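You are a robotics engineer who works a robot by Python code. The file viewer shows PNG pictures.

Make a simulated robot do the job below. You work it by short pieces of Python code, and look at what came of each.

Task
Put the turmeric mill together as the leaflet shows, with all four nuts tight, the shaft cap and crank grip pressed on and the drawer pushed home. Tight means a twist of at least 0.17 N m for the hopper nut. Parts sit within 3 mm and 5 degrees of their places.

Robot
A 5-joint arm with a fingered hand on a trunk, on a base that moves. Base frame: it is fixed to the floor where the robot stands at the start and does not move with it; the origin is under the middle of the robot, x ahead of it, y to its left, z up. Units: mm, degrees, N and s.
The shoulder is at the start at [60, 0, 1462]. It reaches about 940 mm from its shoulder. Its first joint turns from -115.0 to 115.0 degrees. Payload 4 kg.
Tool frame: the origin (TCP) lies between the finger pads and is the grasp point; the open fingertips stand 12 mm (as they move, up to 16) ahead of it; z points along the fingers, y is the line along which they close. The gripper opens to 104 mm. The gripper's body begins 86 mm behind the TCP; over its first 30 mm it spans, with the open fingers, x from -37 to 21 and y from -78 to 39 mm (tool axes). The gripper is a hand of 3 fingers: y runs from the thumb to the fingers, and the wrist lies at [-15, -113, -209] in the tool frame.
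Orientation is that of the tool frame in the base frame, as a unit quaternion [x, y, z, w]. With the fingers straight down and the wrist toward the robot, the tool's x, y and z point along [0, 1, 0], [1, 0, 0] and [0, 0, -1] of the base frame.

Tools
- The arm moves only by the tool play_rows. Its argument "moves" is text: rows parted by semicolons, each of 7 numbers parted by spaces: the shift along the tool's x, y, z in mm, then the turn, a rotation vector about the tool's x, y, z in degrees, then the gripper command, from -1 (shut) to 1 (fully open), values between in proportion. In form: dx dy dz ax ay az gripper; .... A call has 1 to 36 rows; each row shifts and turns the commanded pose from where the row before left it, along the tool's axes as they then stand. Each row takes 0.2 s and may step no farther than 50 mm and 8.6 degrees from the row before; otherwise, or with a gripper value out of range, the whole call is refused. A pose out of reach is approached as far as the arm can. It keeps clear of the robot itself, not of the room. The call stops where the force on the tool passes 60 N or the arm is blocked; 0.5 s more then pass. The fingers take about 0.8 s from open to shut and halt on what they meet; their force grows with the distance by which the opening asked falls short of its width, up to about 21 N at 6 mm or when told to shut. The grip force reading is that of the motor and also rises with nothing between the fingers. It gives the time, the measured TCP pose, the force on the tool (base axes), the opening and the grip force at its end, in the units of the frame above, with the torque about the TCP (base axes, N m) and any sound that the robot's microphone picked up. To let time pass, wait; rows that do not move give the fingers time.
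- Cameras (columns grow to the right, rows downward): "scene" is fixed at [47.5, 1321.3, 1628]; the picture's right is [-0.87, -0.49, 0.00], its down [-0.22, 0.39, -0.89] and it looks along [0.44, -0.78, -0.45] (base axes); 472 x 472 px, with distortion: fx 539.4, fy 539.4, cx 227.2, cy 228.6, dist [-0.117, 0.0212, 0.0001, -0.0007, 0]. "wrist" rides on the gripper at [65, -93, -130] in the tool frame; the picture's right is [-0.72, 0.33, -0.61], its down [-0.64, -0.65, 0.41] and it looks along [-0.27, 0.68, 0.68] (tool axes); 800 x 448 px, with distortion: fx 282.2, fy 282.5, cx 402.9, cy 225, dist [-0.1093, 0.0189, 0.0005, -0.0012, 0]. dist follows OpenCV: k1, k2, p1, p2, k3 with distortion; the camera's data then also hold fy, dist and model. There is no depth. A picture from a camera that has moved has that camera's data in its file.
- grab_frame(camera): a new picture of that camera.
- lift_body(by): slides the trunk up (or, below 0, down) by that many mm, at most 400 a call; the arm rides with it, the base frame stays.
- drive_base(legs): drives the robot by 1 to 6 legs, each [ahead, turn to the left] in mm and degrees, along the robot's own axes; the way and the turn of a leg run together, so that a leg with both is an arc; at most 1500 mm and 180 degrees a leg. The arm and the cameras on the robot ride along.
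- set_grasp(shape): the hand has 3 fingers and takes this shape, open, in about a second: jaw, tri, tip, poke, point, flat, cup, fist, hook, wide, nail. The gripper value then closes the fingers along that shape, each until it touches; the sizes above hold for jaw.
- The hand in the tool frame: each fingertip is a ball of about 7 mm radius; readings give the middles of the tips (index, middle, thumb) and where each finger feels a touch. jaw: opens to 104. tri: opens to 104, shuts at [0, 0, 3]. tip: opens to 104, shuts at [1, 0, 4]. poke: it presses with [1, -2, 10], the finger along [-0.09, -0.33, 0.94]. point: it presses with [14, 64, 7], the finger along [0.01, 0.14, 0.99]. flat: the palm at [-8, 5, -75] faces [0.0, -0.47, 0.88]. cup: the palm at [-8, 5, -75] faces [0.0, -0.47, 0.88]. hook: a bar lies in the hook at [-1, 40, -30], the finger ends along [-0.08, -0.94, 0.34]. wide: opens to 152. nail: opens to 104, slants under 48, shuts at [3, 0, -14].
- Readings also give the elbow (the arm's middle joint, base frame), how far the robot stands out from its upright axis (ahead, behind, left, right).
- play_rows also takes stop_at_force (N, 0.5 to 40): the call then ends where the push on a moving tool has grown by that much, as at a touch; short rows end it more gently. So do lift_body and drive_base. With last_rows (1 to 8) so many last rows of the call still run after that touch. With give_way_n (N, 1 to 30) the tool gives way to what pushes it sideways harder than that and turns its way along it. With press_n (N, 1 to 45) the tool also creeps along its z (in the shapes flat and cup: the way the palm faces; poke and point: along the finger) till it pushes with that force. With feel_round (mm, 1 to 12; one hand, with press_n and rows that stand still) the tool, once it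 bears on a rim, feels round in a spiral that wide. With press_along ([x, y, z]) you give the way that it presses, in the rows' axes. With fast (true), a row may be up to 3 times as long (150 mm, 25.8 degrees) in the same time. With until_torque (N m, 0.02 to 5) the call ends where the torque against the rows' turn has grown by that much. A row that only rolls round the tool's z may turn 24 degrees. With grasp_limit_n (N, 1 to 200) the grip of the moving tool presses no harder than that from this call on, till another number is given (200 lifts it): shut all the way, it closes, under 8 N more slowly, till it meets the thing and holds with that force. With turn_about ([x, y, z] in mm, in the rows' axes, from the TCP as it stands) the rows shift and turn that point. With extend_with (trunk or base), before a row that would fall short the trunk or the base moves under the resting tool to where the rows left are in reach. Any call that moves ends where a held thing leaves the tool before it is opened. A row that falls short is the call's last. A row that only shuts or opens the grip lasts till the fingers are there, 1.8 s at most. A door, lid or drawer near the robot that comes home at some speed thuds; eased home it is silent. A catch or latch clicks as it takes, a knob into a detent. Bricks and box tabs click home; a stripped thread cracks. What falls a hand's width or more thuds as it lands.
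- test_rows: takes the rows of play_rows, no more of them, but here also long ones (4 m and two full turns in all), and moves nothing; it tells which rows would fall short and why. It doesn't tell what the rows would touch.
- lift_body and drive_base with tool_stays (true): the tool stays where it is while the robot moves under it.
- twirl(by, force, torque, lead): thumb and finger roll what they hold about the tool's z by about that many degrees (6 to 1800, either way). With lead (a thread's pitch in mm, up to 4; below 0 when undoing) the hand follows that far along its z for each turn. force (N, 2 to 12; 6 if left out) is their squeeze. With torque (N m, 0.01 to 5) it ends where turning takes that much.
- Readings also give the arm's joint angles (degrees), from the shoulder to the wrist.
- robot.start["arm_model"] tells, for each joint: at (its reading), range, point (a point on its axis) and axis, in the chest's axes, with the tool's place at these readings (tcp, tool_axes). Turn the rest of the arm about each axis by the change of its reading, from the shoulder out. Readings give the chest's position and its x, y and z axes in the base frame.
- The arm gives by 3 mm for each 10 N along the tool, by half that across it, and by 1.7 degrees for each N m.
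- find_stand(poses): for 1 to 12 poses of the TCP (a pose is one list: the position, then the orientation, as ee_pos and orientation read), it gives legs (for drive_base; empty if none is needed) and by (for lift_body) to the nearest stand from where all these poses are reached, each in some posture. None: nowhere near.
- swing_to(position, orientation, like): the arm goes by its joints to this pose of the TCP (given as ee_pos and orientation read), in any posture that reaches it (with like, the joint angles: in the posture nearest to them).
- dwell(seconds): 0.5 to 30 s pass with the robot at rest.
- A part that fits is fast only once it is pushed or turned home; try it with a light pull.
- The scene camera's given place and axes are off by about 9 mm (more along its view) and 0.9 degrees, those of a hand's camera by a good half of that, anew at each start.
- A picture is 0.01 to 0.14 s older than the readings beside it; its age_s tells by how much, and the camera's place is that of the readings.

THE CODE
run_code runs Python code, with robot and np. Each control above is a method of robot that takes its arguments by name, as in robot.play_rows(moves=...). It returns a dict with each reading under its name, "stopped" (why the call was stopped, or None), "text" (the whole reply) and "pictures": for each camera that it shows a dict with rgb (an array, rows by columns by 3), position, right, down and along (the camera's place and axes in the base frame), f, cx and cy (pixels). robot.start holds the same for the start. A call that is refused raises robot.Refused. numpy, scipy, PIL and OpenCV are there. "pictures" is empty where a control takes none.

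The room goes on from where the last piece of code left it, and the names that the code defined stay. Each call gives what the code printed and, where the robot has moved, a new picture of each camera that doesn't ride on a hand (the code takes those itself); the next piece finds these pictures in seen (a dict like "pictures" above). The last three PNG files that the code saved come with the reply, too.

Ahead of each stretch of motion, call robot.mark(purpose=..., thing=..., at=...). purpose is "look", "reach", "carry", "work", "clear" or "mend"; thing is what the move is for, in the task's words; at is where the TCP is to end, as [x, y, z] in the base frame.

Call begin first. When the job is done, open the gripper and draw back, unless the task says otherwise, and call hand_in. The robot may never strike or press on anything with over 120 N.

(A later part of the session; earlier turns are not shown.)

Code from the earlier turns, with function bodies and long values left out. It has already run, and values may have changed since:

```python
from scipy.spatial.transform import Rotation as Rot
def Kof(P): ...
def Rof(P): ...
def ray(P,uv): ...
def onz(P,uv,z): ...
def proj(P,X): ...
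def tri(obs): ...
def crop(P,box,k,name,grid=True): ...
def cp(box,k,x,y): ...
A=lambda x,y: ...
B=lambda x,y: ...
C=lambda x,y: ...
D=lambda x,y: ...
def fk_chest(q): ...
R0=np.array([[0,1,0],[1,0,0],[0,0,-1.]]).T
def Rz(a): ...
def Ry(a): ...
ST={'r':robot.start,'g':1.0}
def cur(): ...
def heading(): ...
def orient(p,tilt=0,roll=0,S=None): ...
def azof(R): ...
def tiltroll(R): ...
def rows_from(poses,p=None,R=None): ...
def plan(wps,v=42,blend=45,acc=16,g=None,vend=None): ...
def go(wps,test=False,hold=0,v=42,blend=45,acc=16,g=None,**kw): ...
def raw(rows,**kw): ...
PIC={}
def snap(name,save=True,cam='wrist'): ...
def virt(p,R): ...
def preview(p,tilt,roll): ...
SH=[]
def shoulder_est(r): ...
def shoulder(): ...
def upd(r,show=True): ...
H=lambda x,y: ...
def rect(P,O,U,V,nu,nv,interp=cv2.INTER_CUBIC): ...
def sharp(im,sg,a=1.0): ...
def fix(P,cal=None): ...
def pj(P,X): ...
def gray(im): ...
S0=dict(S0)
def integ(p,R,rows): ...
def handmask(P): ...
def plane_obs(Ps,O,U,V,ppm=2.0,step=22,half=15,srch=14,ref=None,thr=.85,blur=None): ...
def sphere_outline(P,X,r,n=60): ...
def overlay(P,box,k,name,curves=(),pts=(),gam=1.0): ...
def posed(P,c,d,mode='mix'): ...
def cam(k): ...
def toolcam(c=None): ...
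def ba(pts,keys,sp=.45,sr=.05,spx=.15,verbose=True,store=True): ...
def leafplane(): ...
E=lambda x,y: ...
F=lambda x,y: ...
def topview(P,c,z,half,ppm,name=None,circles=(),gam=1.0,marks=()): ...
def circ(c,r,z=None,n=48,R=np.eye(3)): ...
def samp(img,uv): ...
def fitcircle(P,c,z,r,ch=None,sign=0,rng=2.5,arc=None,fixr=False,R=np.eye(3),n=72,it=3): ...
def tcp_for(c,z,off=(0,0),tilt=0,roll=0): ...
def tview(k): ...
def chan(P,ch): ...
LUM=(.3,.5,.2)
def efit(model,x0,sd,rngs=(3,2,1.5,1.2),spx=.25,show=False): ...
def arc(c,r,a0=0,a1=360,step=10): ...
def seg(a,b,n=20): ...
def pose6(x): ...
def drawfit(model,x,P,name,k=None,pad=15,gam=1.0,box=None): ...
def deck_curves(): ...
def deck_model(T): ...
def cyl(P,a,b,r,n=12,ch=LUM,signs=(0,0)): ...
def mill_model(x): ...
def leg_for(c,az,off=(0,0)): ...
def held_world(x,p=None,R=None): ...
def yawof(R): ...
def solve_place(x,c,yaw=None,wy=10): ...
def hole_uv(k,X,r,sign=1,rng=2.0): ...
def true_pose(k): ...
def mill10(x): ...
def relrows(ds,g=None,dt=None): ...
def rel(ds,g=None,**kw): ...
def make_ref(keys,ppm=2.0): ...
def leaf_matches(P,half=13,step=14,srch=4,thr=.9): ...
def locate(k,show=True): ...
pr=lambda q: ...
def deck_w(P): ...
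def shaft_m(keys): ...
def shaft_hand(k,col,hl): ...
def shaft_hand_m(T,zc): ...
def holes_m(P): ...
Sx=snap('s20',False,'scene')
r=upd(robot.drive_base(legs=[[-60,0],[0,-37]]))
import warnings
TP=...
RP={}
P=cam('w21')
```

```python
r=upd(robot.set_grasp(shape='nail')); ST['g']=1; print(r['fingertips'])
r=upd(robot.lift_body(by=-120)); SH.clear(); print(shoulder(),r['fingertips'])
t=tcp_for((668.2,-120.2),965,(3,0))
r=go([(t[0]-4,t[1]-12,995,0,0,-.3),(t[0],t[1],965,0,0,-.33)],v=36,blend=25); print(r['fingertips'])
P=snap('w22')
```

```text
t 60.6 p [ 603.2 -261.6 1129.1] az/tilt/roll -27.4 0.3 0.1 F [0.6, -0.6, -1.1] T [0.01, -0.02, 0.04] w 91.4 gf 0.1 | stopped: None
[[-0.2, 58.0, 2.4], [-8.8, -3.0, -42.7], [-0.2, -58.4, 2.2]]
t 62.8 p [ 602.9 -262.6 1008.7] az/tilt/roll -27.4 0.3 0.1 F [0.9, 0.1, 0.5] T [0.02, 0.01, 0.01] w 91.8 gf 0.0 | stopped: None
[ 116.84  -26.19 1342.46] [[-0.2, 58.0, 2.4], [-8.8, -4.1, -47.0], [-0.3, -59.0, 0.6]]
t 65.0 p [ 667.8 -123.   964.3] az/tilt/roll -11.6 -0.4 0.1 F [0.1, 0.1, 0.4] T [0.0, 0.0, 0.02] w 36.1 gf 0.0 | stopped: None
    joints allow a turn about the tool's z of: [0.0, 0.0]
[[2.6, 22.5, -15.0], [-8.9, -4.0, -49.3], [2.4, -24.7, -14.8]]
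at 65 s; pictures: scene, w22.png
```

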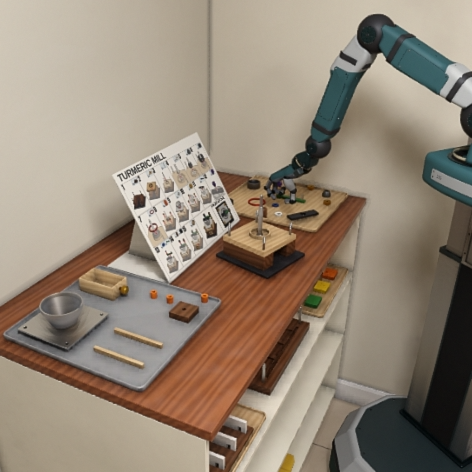

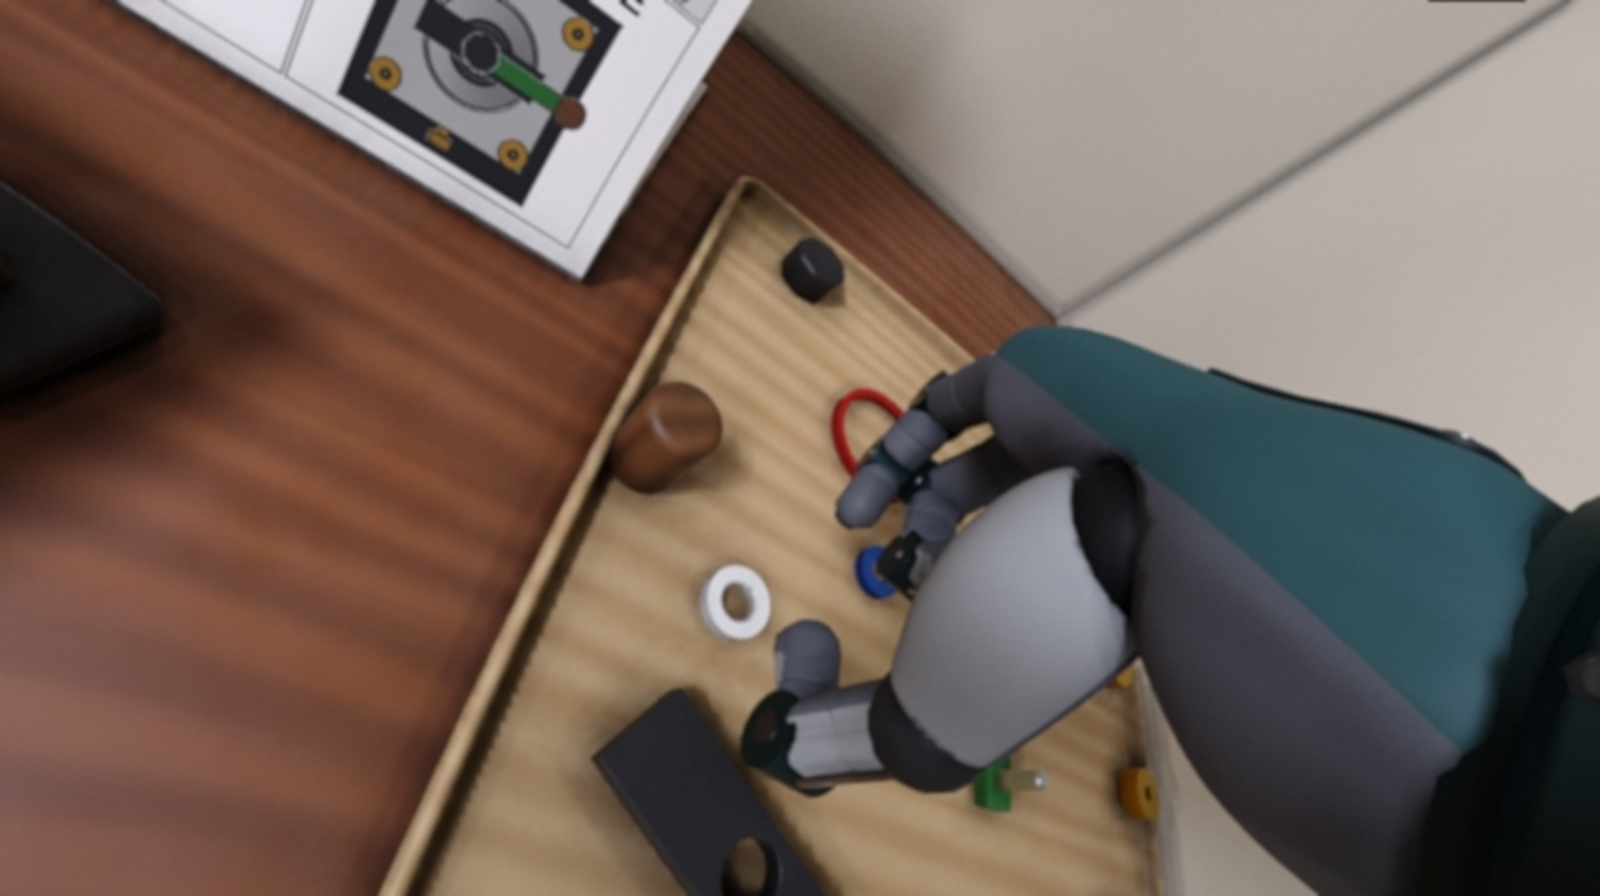

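```python
locate('w22'); P=cam('w22'); Tc=toolcam()
def onx(uv,x):
    o,d=ray(Tc,uv); return o+d*(x-o[0])/d[0]
for nm,uv,x in [('thumb tip',H(808,650),2.4),('thumb joint disc',H(768,727),11),('thumb joint disc',H(768,727),9),('joint mid',H(795,742),1),('index tip',H(857,507),2.6),('idx dip',H(890,462),2),('idx pip',H(940,408),2)]: print(nm,onx(uv,x))
for nm,a,b in [('c1',H(251,559),H(680,688)),('c2',H(187,604),H(593,758))]: print(nm,*tri([(cam('w21'),a),(P,b)]))
fo=fitcircle(P,RP['white'],930,12.2,sign=-1,ch=(0,.3,.7),arc=[(-100,100)]);fi=fitcircle(P,RP['white'],930,6.3,sign=1,ch=(0,.3,.7)); print(fo,fi)
def washer_m(keys,ch):
    def m(x):
        out=[]
        for k in keys:
            P=cam(k); a=np.degrees(np.arctan2(x[1]-P['position'][1],x[0]-P['position'][0]))
            out+=[(P,arc(x[:3],x[3],a-90,a+90),-1,ch),(P,arc(x[:3],x[4],a+90,a+270,15),1,ch),(P,arc(np.array(x[:3])-[0,0,x[5]],x[3],a+100,a+260),-1,ch)]
        return out
    return m
m=washer_m(['w21','w22','w13','w18'],(-.6,0,1)); x=efit(m,[668.2,-120.2,930,12,6.5,4],[2,2,2,1,1,1.5],rngs=(2,1.5,1.2),show=True); drawfit(m,x,P,'a.png'); WW=x
crop(P,(350,230,480,410),6,'b.png')
Sx=snap('s22',False,'scene'); crop(Sx,(250,150,330,230),12,'c.png')
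```

```text
leaflet 7 med 0.06 d [0.45, -0.68, 0.03, -0.03, -0.01, -0.02] TCP [ 667.4  -123.05  963.55]
thumb tip [  2.4  -26.58 -17.47]
thumb joint disc [ 11.   -50.92 -28.02]
thumb joint disc [  9.   -49.66 -24.57]
joint mid [  1.   -48.71 -23.33]
index tip [  2.6   21.57 -15.48]
idx dip [  2.    37.42 -23.51]
idx pip [  2.    52.27 -40.28]
c1 [ 634.04 -105.81  937.36] [0.2, 0.2]
c2 [611.68 -90.19 934.  ] [0.5, 0.5]
[ 668.7  -120.42   12.23    0.05   40.  ] [ 668.27 -119.97    6.26    0.07   72.  ]
Traceback (most recent call last):
  File "code43", line 16, in <module>
    m=washer_m(['w21','w22','w13','w18'],(-.6,0,1)); x=efit(m,[668.2,-120.2,930,12,6.5,4],[2,2,2,1,1,1.5],rngs=(2,1.5,1.2),show=True); drawfit(m,x,P,'a.png'); WW=x
                                                       ~~~~^^^^^^^^^^^^^^^^^^^^^^^^^^^^^^^^^^^^^^^^^^^^^^^^^^^^^^^^^^^^^^^^^^^^^^^^^^
ValueError: operands could not be broadcast together with shapes (12,2) (13,2)
at 65 s; pictures: none, as the robot has not moved
```

```python
def arc(c,r,a0=0,a1=360,step=10):
    t=np.radians(np.linspace(a0,a1,max(4,int(round(abs(a1-a0),3)/step+.01)+1))); return np.array(c,float)+np.c_[np.cos(t),np.sin(t),0*t]*r
m=washer_m(['w21','w22','w13','w18'],(-.6,0,1)); WW=efit(m,[668.2,-120.2,930,12,6.5,4],[2,2,2,1,1,1.5],rngs=(2,1.5,1.2),show=True)
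r=upd(robot.set_grasp(shape='jaw')); ST['g']=1
fo=fitcircle(cam('w22'),RP['white'],WW[2],12.2,sign=-1,ch=(0,.3,.7),arc=[(-100,100)]); print(fo)
t=tcp_for((668.5,-120.2),943,(-2.2,0))
r=go([(t[0],t[1],952,0,0,-.3),(t[0],t[1],943,0,0,-.35)],v=6,acc=4,blend=4,hold=1); print(r['fingertips'])
P=snap('w23'); T=tview('w23'); zz=WW[2]-true_pose('w23')[0][2]
print(zz,fitcircle(T,(0,-2.2),zz,12.2,sign=-1,ch=(0,.3,.7),arc=[(-100,100)],rng=3),fitcircle(T,(0,-2.2),zz,6.3,sign=1,ch=(0,.3,.7),rng=3))
```

```text
fit [668.28, -120.1, 930.77, 12.22, 6.34, 4.49] sd [0.05, 0.04, 0.08, 0.05, 0.05, 0.16] med 0.18 n 163/196
t 65.9 p [ 667.8 -123.   964.4] az/tilt/roll -11.6 -0.4 0.1 F [0.1, 0.1, 0.4] T [-0.01, 0.0, 0.03] w 93.4 gf 0.0 | stopped: None
[ 668.35 -120.02   12.16    0.05   40.  ]
t 68.0 p [ 669.5 -117.7  944.1] az/tilt/roll -10.9 0.4 0.2 F [0.1, 0.4, 0.6] T [0.0, -0.01, -0.02] w 33.5 gf 0.0 | stopped: None
    joints allow a turn about the tool's z of: [0.0, 0.0]
[[6.6, 17.6, 3.7], [-11.4, 20.9, 3.8], [0.6, -21.1, 2.1]]
-12.391240114543507 [-0.34 -2.34 12.22  0.08 40.  ] [-0.85 -1.94  6.17  0.07 54.  ]
at 68 s; pictures: scene, w23.png
```

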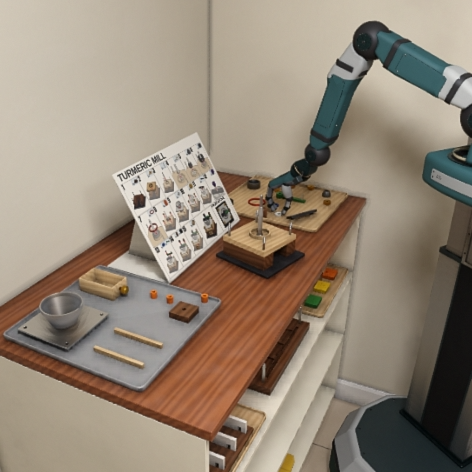

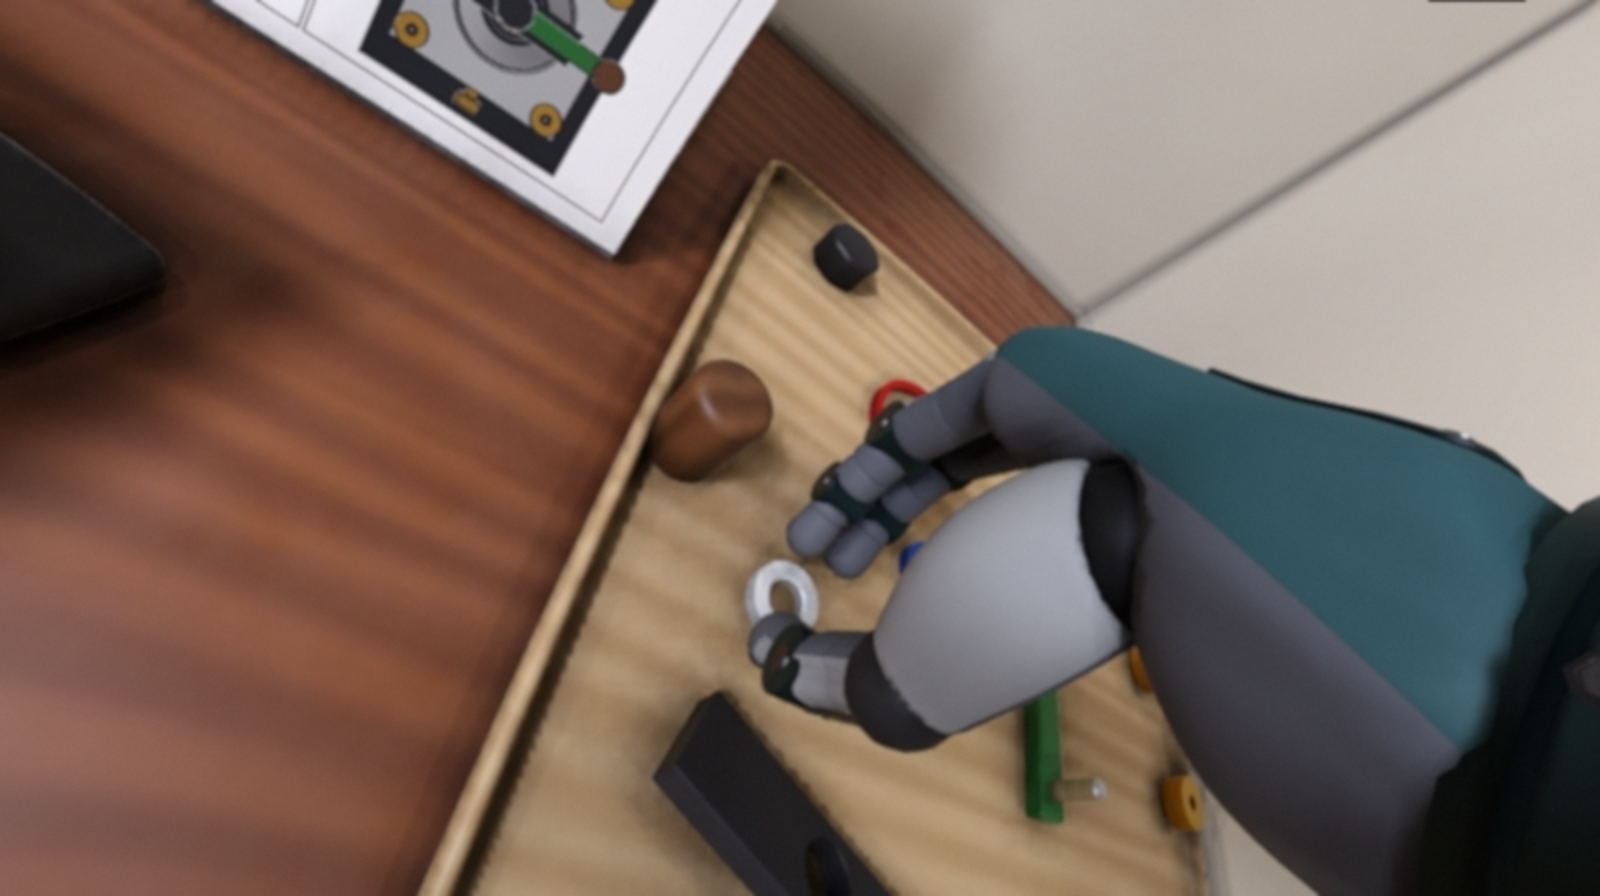

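```python
r=rel([(-.2,0,-2.2,.5,0),(-.2,0,-2,.5,0),(0,0,0),(0,0,0),(0,0,0),(0,0,0)],press_n=3)
r=raw([[0,0,0,0,0,0,-1]]*3,press_n=3,grasp_limit_n=6); print(r['fingertips'])
P=snap('w24',False); crop(P,(350,250,460,350),9,'a.png')
```

```text
t 69.4 p [ 668.4 -117.3  938.6] az/tilt/roll -10.7 0.9 0.3 F [1.5, -0.8, 4.2] T [0.0, 0.09, 0.01] w 32.5 gf 0.1 | stopped: None
    mean force: [0.35, 0.1, 3.8]
    touch: [-, -, [4.2, -27.7, 12.1]]
    joints allow a turn about the tool's z of: [0.0, 0.0]
t 71.1 p [ 668.2 -117.1  938.9] az/tilt/roll -11.0 1.1 0.0 F [-0.4, 0.5, 4.5] T [-0.04, 0.01, 0.0] w 13.1 gf 5.1 | stopped: None
    mean force: [-0.47, 0.07, 3.06]
    touch: [[3.9, 7.2, 7.0], [-10.5, 8.8, 8.4], [-0.8, -11.1, 7.7]]
    joints allow a turn about the tool's z of: [0.0, 0.0]
[[6.4, 9.8, 3.7], [-11.2, 12.3, 2.6], [-0.2, -13.7, 3.1]]
at 71 s; pictures: scene, a.png
```

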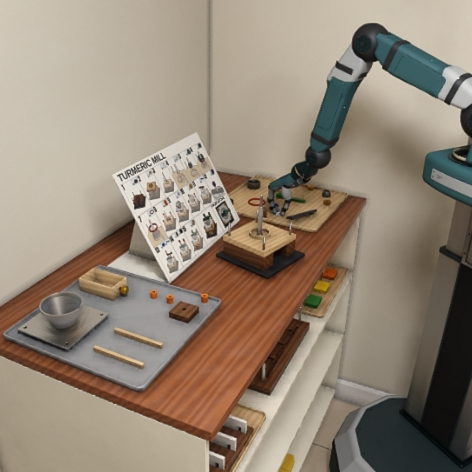

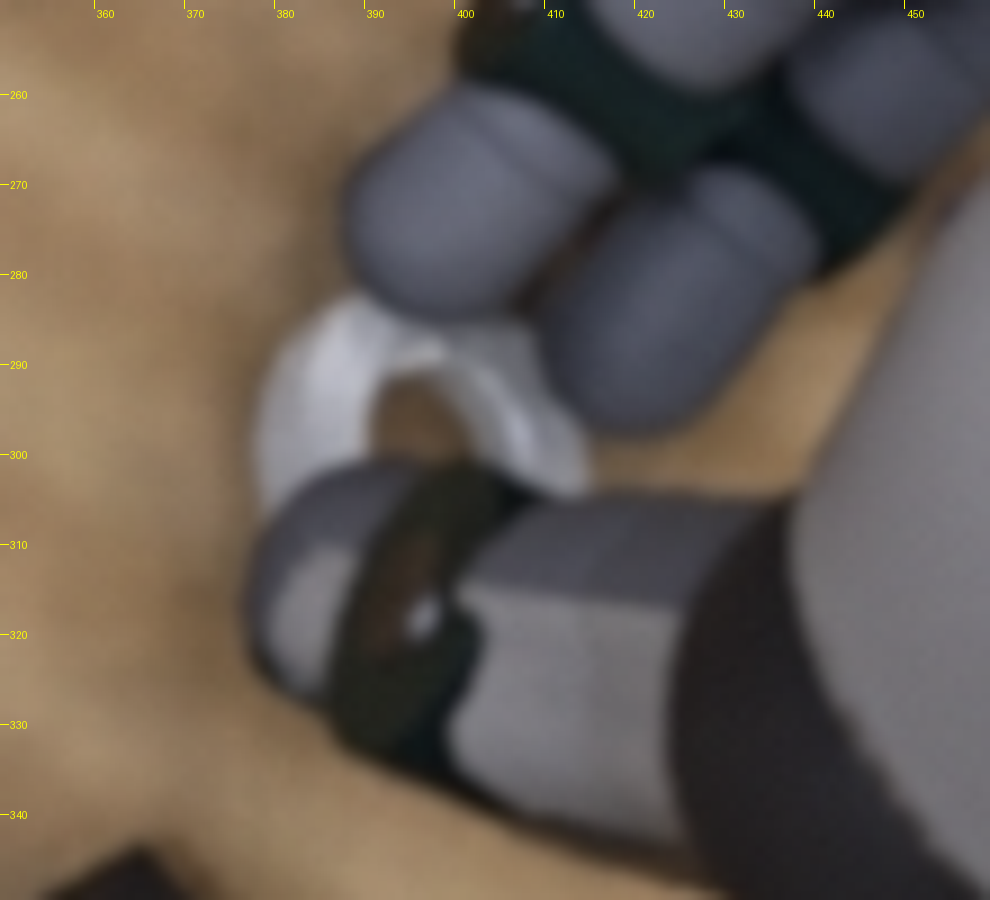

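```python
robot.mark(purpose='work',thing='white washer',at=[693,-129,939])
d=np.array([np.cos(np.radians(-22)),np.sin(np.radians(-22))])
r=rel([(d[0]*k,d[1]*k,0,-.18,0) for k in (2,5,7,7,5,2)],press_n=2)
robot.mark(purpose='reach',thing='white washer',at=[693,-133,925])
r=rel([(0,0,2,0,0,-.5),(0,0,8,0,0,-.3),(0,-2,10,0,0,-.3),(0,-2,5,0,0,-.3)])
r=upd(robot.set_grasp(shape='nail')); ST['g']=1
P=snap('w25'); locate('w25')
```

```text
t 72.7 p [ 694.3 -127.7  938.6] az/tilt/roll -11.7 0.0 -0.3 F [1.3, -0.4, 0.6] T [0.02, 0.01, -0.03] w 11.1 gf 5.7 | stopped: None
    touch: [[2.4, 7.0, 10.3], [-9.0, 8.5, 11.0], [-5.3, -12.5, 10.4]]
    joints allow a turn about the tool's z of: [0.0, 0.0]
t 73.8 p [ 694.2 -133.3  963.9] az/tilt/roll -12.0 0.1 -0.4 F [-0.5, 0.6, -0.2] T [0.0, -0.02, 0.01] w 35.8 gf 0.1 | stopped: None
    joints allow a turn about the tool's z of: [0.0, 0.0]
t 74.7 p [ 694.4 -133.4  963.6] az/tilt/roll -12.0 0.1 -0.4 F [0.8, 0.7, -0.9] T [0.0, 0.01, -0.01] w 98.5 gf 0.1 | stopped: None
leaflet 7 med 0.05 d [0.16, 0.06, 0.02, -0.0, -0.0, -0.0] TCP [ 694.44 -132.66  963.01]
at 75 s; pictures: scene, w25.png
```

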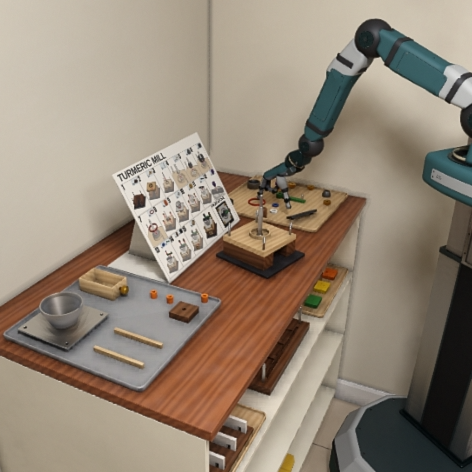

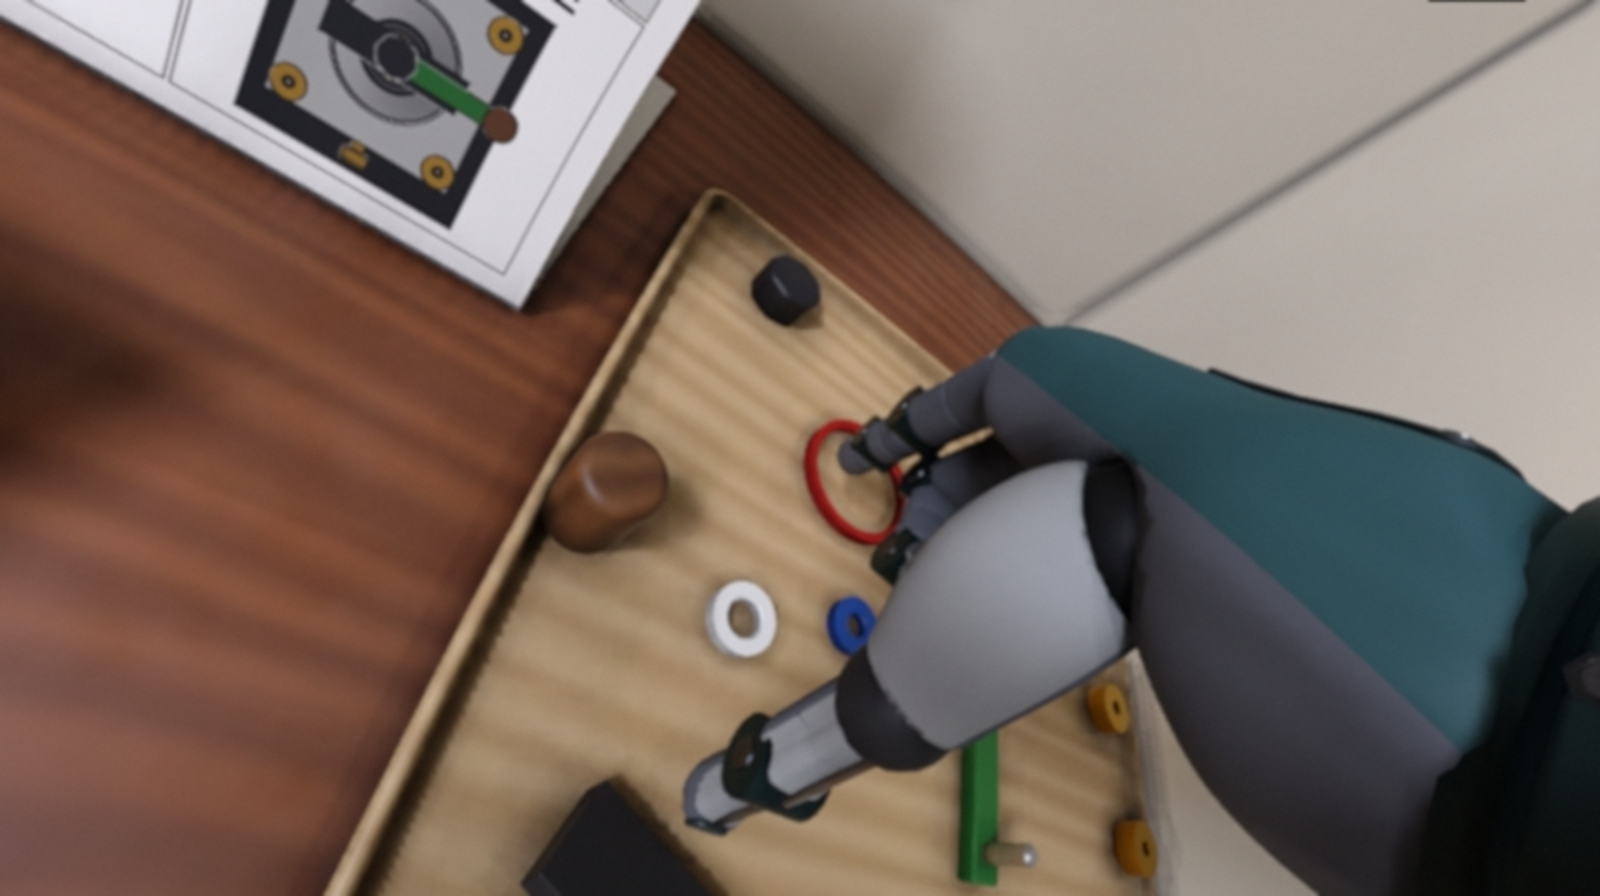

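```python
P=cam('w25'); c=onz(P,H(743,618),930.8); fo=fitcircle(P,c,930.8,12.2,sign=-1,ch=(0,.3,.7),arc=[(-100,100)]); print(c,fo)
t=tcp_for(fo,928,(2.6,-.7))
r=go([(t[0],t[1],952,0,0,-.33),(t[0],t[1],928,0,0,-.33)],v=8,acc=3.5,blend=5); print(r['fingertips'])
P=snap('w26'); T=tview('w26'); zz=930.8-true_pose('w26')[0][2]
print(zz,fitcircle(T,(-.7,2.6),zz,12.2,sign=-1,ch=(0,.3,.7),arc=[(-100,100)],rng=3),fitcircle(T,(-.7,2.6),zz,6.3,sign=1,ch=(0,.3,.7),rng=3))
```

```text
[ 690.59 -132.26  930.8 ] [ 691.01 -133.21   12.2     0.07   40.  ]
t 76.6 p [ 692.  -135.3  927.9] az/tilt/roll -12.3 0.1 0.3 F [0.2, 0.2, -0.6] T [0.02, -0.01, -0.02] w 37.4 gf 0.1 | stopped: None
    joints allow a turn about the tool's z of: [0.0, 0.0]
[[1.1, 23.1, -15.8], [-9.4, -3.8, -49.8], [2.9, -24.2, -16.0]]
3.4614369234275273 [-1.34  2.46 12.03  0.08 40.  ] [-1.87  2.88  6.21  0.09 72.  ]
at 77 s; pictures: scene, w26.png
```

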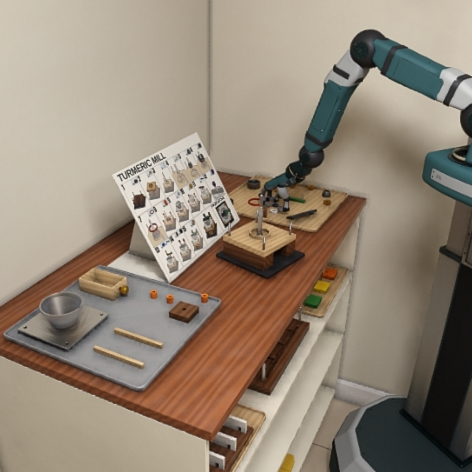

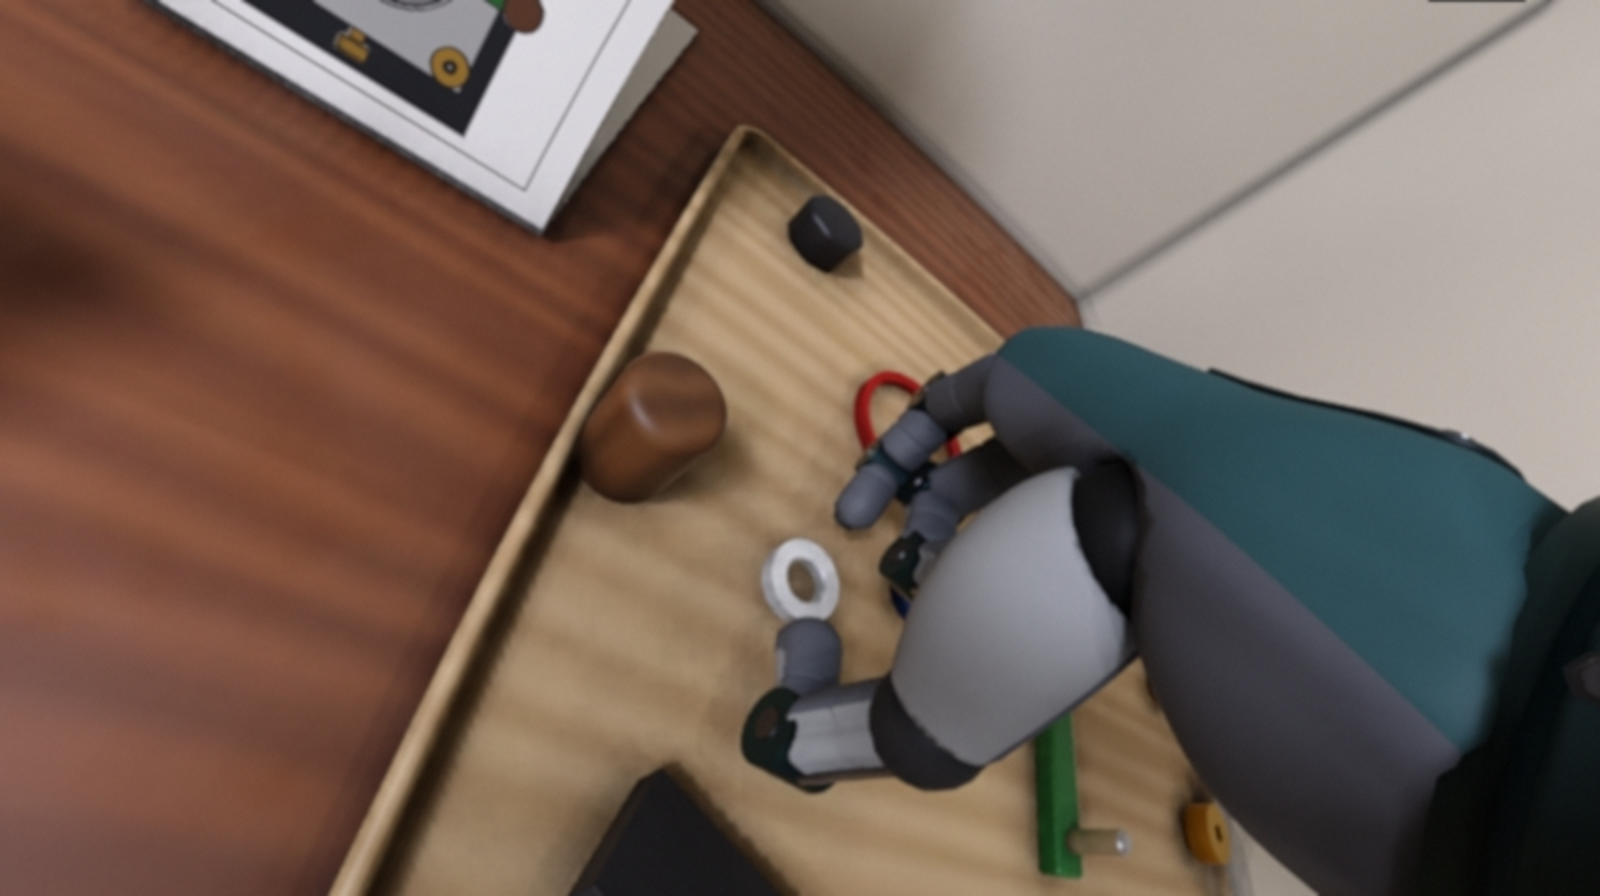

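```python
r=rel([(-.3,0,-2),(-.3,0,-2),(0,0,0),(0,0,0),(0,0,0),(0,0,0)],press_n=3); print(r['fingertips'])
r=raw([[0,0,0,0,0,0,-1]]*2,press_n=3,grasp_limit_n=5); print(r['fingertips'])
P=snap('w27',False); crop(P,(360,240,470,350),9,'a.png')
```

```text
t 78.3 p [ 691.5 -135.6  918.6] az/tilt/roll -12.3 0.1 0.3 F [-0.4, 0.3, 1.1] T [0.05, -0.04, 0.02] w 35.9 gf 0.0 | stopped: None
    mean force: [0.06, -0.17, 0.47]
    touch: [[6.0, 20.1, -7.4], -, -]
    joints allow a turn about the tool's z of: [0.0, 0.0]
[[1.9, 26.0, -14.1], [-9.5, -3.6, -46.9], [1.4, -26.2, -14.8]]
t 79.8 p [ 691.1 -135.7  918.6] az/tilt/roll -12.3 0.1 0.3 F [-0.3, 0.0, 3.4] T [0.03, 0.0, 0.01] w 17.6 gf 5.0 | stopped: None
    mean force: [0.14, -0.16, 2.69]
    touch: [[2.6, 10.7, -9.3], -, [0.9, -11.8, -10.2]]
    joints allow a turn about the tool's z of: [0.0, 0.0]
[[2.8, 14.8, -14.2], [-9.2, -4.5, -49.6], [2.2, -17.7, -15.1]]
at 80 s; pictures: scene, a.png
```

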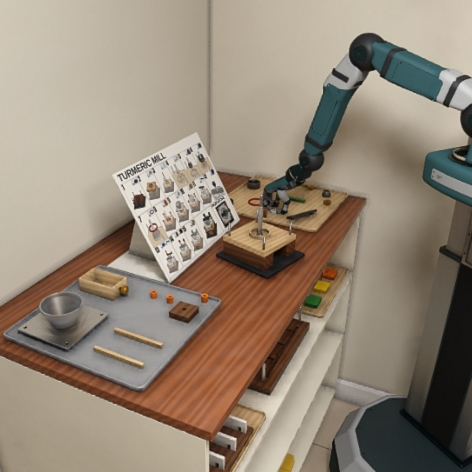

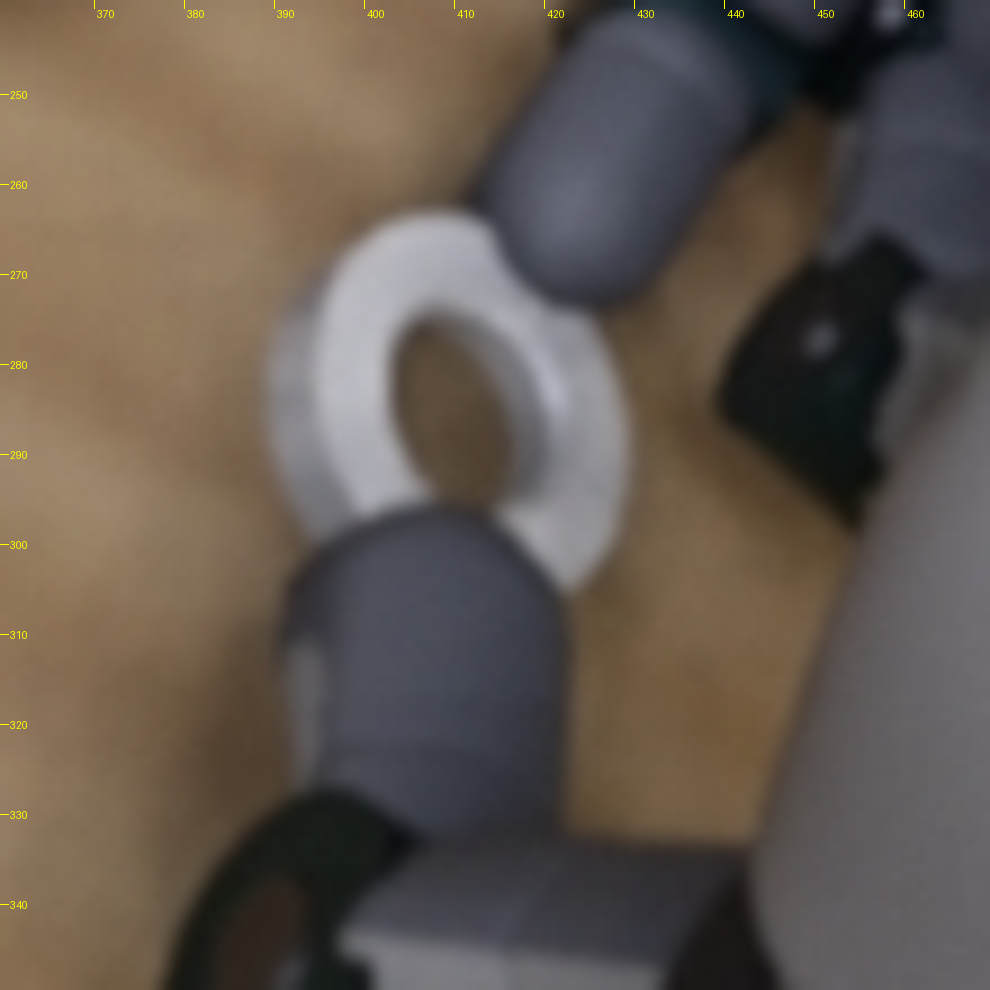

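```python
robot.mark(purpose='carry',thing='white washer',at=[603,148,1060])
r=rel([(0,0,4),(0,0,8),(0,0,8),(0,0,8),(0,0,8)])
P=snap('w28',False); crop(P,(360,240,470,350),9,'a.png')
print(r['fingertips'])
```

```text
t 81.2 p [ 688.8 -134.7  952.6] az/tilt/roll -12.2 0.1 0.4 F [-0.6, -0.3, 0.2] T [0.0, -0.03, 0.01] w 16.4 gf 5.0 | stopped: None
    touch: [[1.8, 10.0, -8.4], -, [1.1, -12.2, -7.3]]
    joints allow a turn about the tool's z of: [0.0, 0.0]
[[2.9, 14.8, -12.4], [-9.2, -2.3, -56.9], [3.5, -18.2, -13.9]]
at 81 s; pictures: scene, a.png
```

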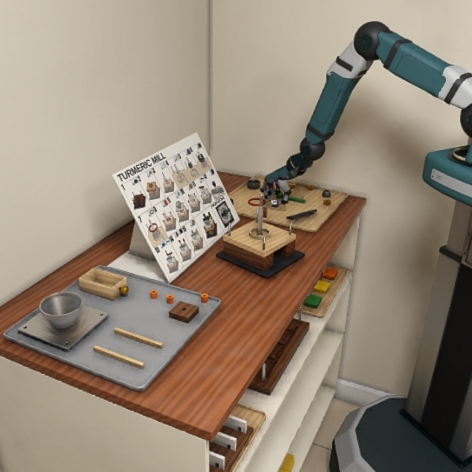

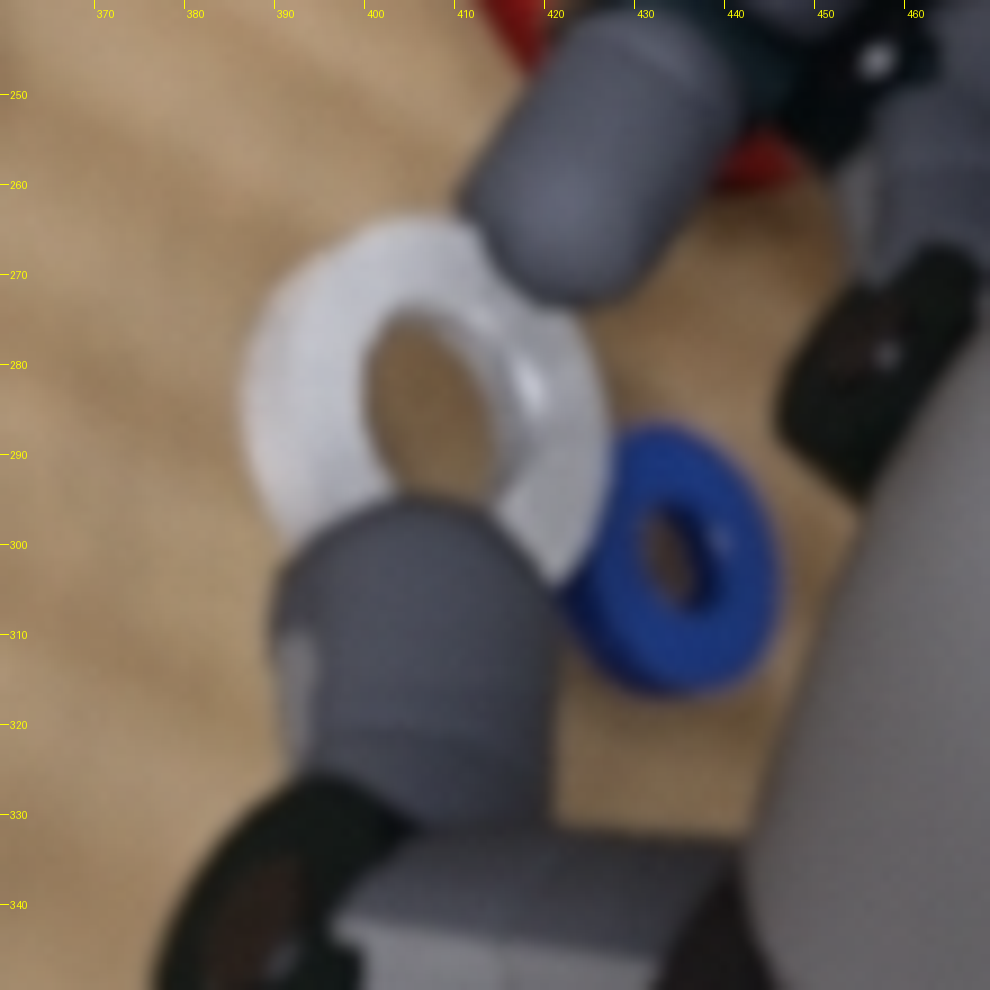

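```python
lib10=r'''
def ring_m(P,ro,ri,h,ch=LUM,arcs=None,sg=0):
    """x = top centre (3), tilt about x, y; arcs: list of (which, a0, a1); which: to, ti, bo, bi"""
    def m(x):
        t,R=pose6([*x[:5],0]); out=[]
        for w,a0,a1,*o in arcs:
            r_=ro if w[1]=='o' else ri; z=0 if w[0]=='t' else -h
            out.append((P,arc((0,0,z),r_,a0,a1,8 if r_>8 else 12)@R.T+t,o[0] if o else sg,o[1] if len(o)>1 else ch))
        return out
    return m
def to_world(k,v):
    p,R=true_pose(k); return p+R@R0.T@np.array(v[:3],float)
def to_tool(k,X):
    p,R=true_pose(k); return R0@R.T@(np.array(X,float)-p)
AX=np.array([603.35,150.3])
'''
exec(lib10); open('lib10.py','w').write(lib10)
WA=[('to',25,55,-1),('to',-95,-25,-1),('bo',70,140,-1),('ti',50,150,1),('bi',-80,30,1)]
for k in ('w27','w28'):
    T=tview(k); m=ring_m(T,12.2,6.35,4.4,(-.6,0,1),WA); WH=efit(m,[-1,2.5,12,0,0],[2,2,1.5,5,3],show=True)
drawfit(m,WH,T,'b.png')
t=tcp_for(AX,1101.4-(WH[2]-4.4)+6,(WH[1],WH[0])); print(t)
r=go([(680,-120,1040),(t[0]+8,t[1]-50,1116),t],v=40,acc=11,blend=45,hold=1); print(r['fingertips'])
P=snap('w29'); locate('w29'); T=tview('w29'); m=ring_m(T,12.2,6.35,4.4,(-.6,0,1),WA); WH=efit(m,WH,[2,2,1.5,5,3],show=True)
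print(to_world('w29',WH)); 
overlay(P,(360,240,470,350),9,'a.png',[pj(T,X) for _,X,_,_ in m(WH)]+[(pj(cam('w29'),circ(AX,4,1101)),1),(pj(cam('w29'),circ(AX,6,1070)),1)])
```

```text
fit [-1.21, 2.89, 12.19, -2.06, -0.53] sd [0.46, 0.29, 0.58, 0.67, 0.6] med 0.08 n 38/41
fit [-0.28, 2.86, 9.28, -3.87, -4.08] sd [0.5, 0.31, 0.64, 0.71, 0.75] med 0.07 n 35/41
[ 604.5   147.66 1102.52]
t 84.6 p [ 607.   146.5 1103.2] az/tilt/roll 18.0 -0.1 -0.1 F [0.2, -0.4, 0.8] T [0.04, 0.01, 0.03] w 16.2 gf 5.1 | stopped: None
    touch: [[1.9, 10.2, -9.4], -, [1.2, -11.3, -8.7]]
    joints allow a turn about the tool's z of: [0.0, 0.0]
[[2.9, 14.8, -12.4], [-9.2, -2.3, -56.9], [3.5, -18.2, -13.9]]
leaflet 288 med 0.04 d [-0.01, 0.24, 0.02, -0.05, 0.03, -0.01] TCP [ 605.87  147.08 1102.02]
fit [-1.16, 4.32, 11.37, -19.39, -4.42] sd [0.49, 0.33, 0.68, 0.94, 1.24] med 0.13 n 27/41
[ 603.45  150.83 1113.39]
at 85 s; pictures: scene, b.png, w29.png, a.png
```

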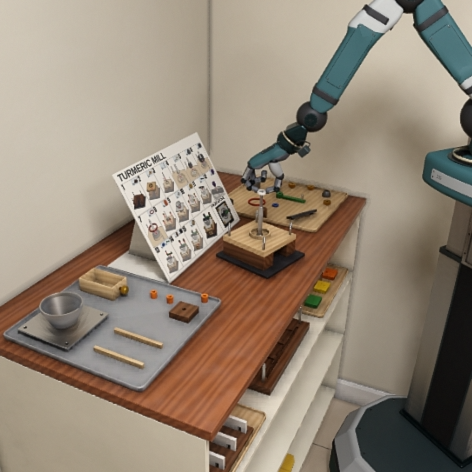

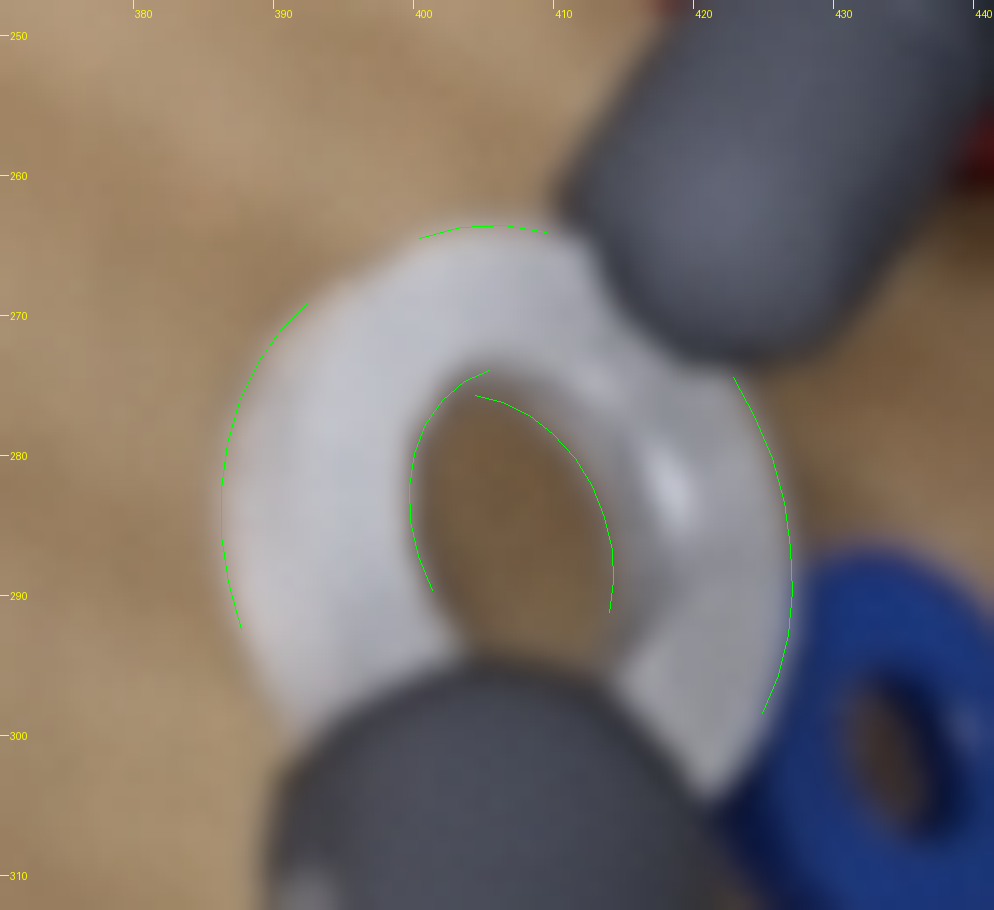

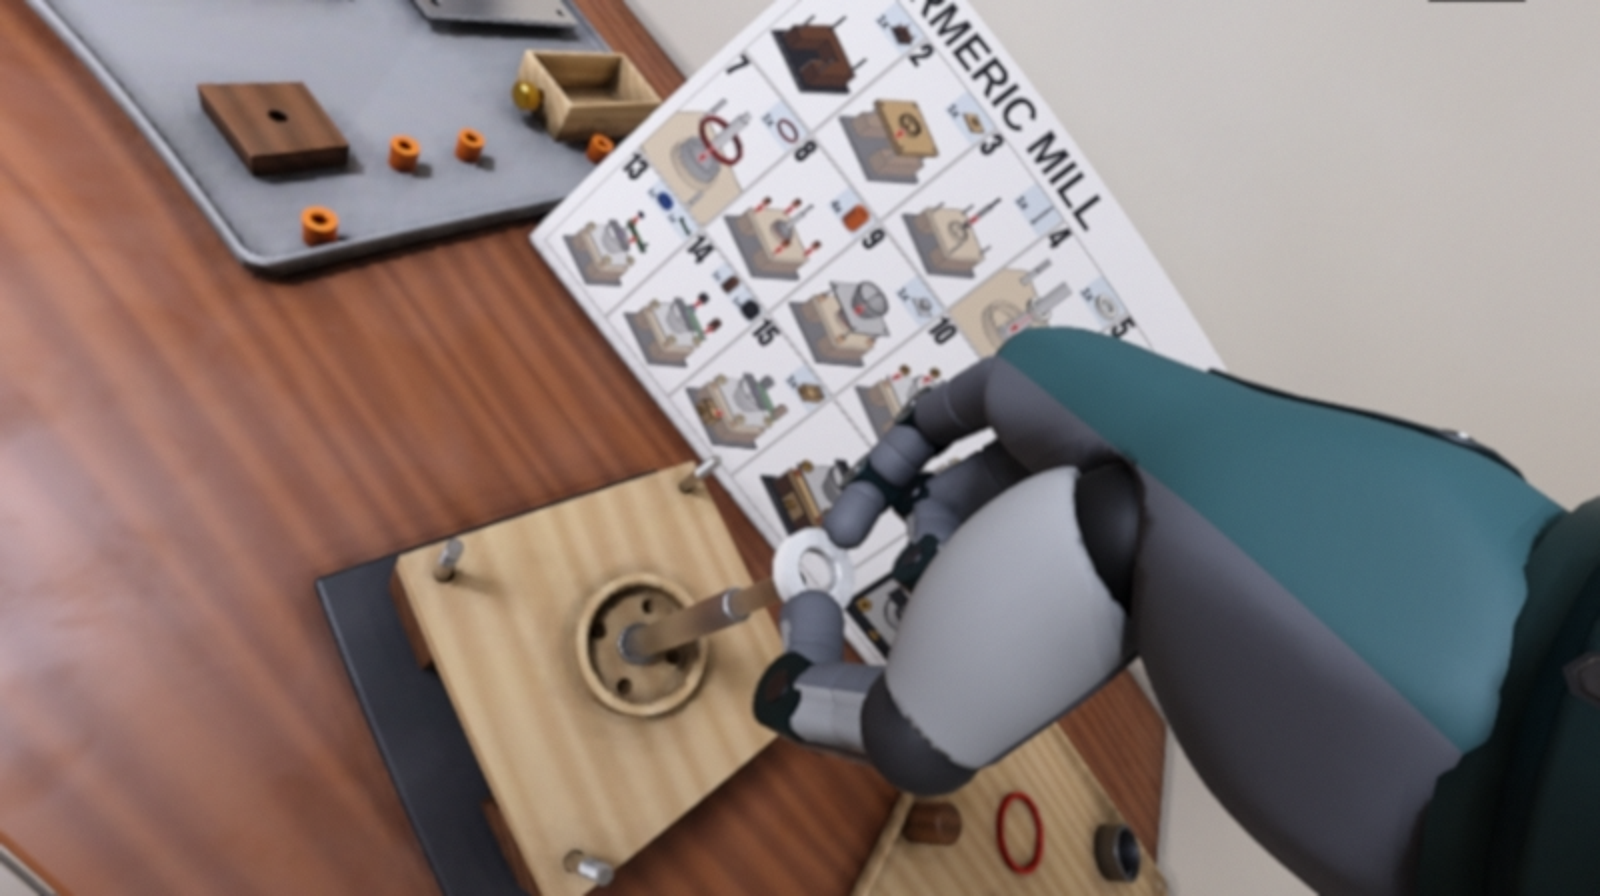

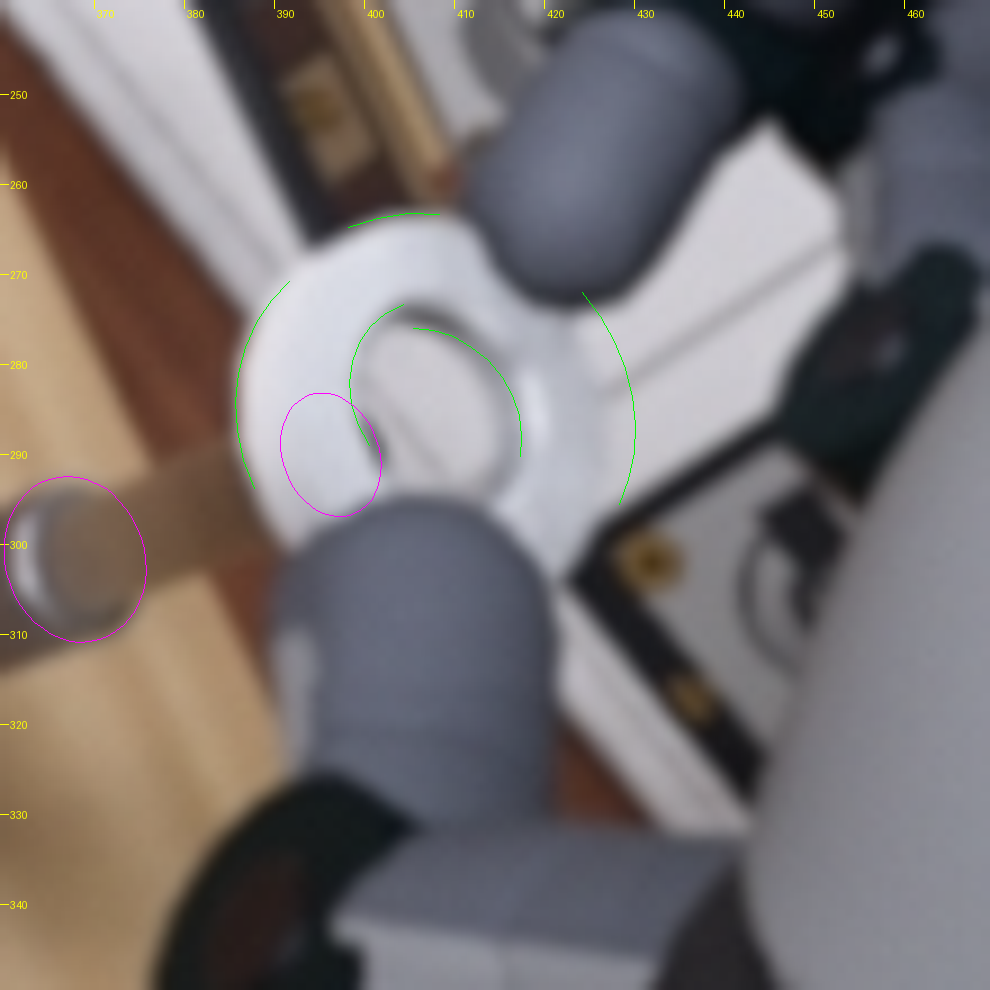

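```python
WH=np.array([-.9,3.2,10.1]); w=to_world('w29',WH); d=AX-w[:2]; print(w,d)
r=rel([(d[0]*.6,d[1]*.6,-1.5),(d[0]*.4,d[1]*.4,-2.5),(0,0,-4),(0,0,-5),(0,0,-5),(0,0,-5),(0,0,-5),(0,0,-4),(0,0,-2)],stop_at_force=2.5)
P=snap('w30',False); locate('w30'); print(to_world('w30',WH),r['fingertips'])
overlay(P,(360,230,490,350),9,'a.png',[(pj(cam('w30'),circ(AX,4,1101)),1),(pj(cam('w30'),circ(AX,6,1070)),1)])
```

```text
[ 604.04  149.85 1112.12] [-0.69  0.45]
t 86.8 p [ 605.6  147.7 1067.7] az/tilt/roll 18.1 -0.2 0.0 F [0.2, 0.5, -0.8] T [0.04, 0.01, 0.03] w 16.2 gf 5.1 | stopped: None
    touch: [[1.5, 10.0, -8.7], -, [1.1, -12.0, -8.4]]
    joints allow a turn about the tool's z of: [0.0, 0.0]
leaflet 273 med 0.03 d [0.26, -0.49, -0.52, 0.0, -0.01, -0.02] TCP [ 605.49  147.76 1067.78]
[ 603.66  150.53 1077.89] [[2.9, 14.8, -12.4], [-9.2, -2.3, -56.9], [3.5, -18.2, -13.9]]
at 87 s; pictures: scene, a.png
```

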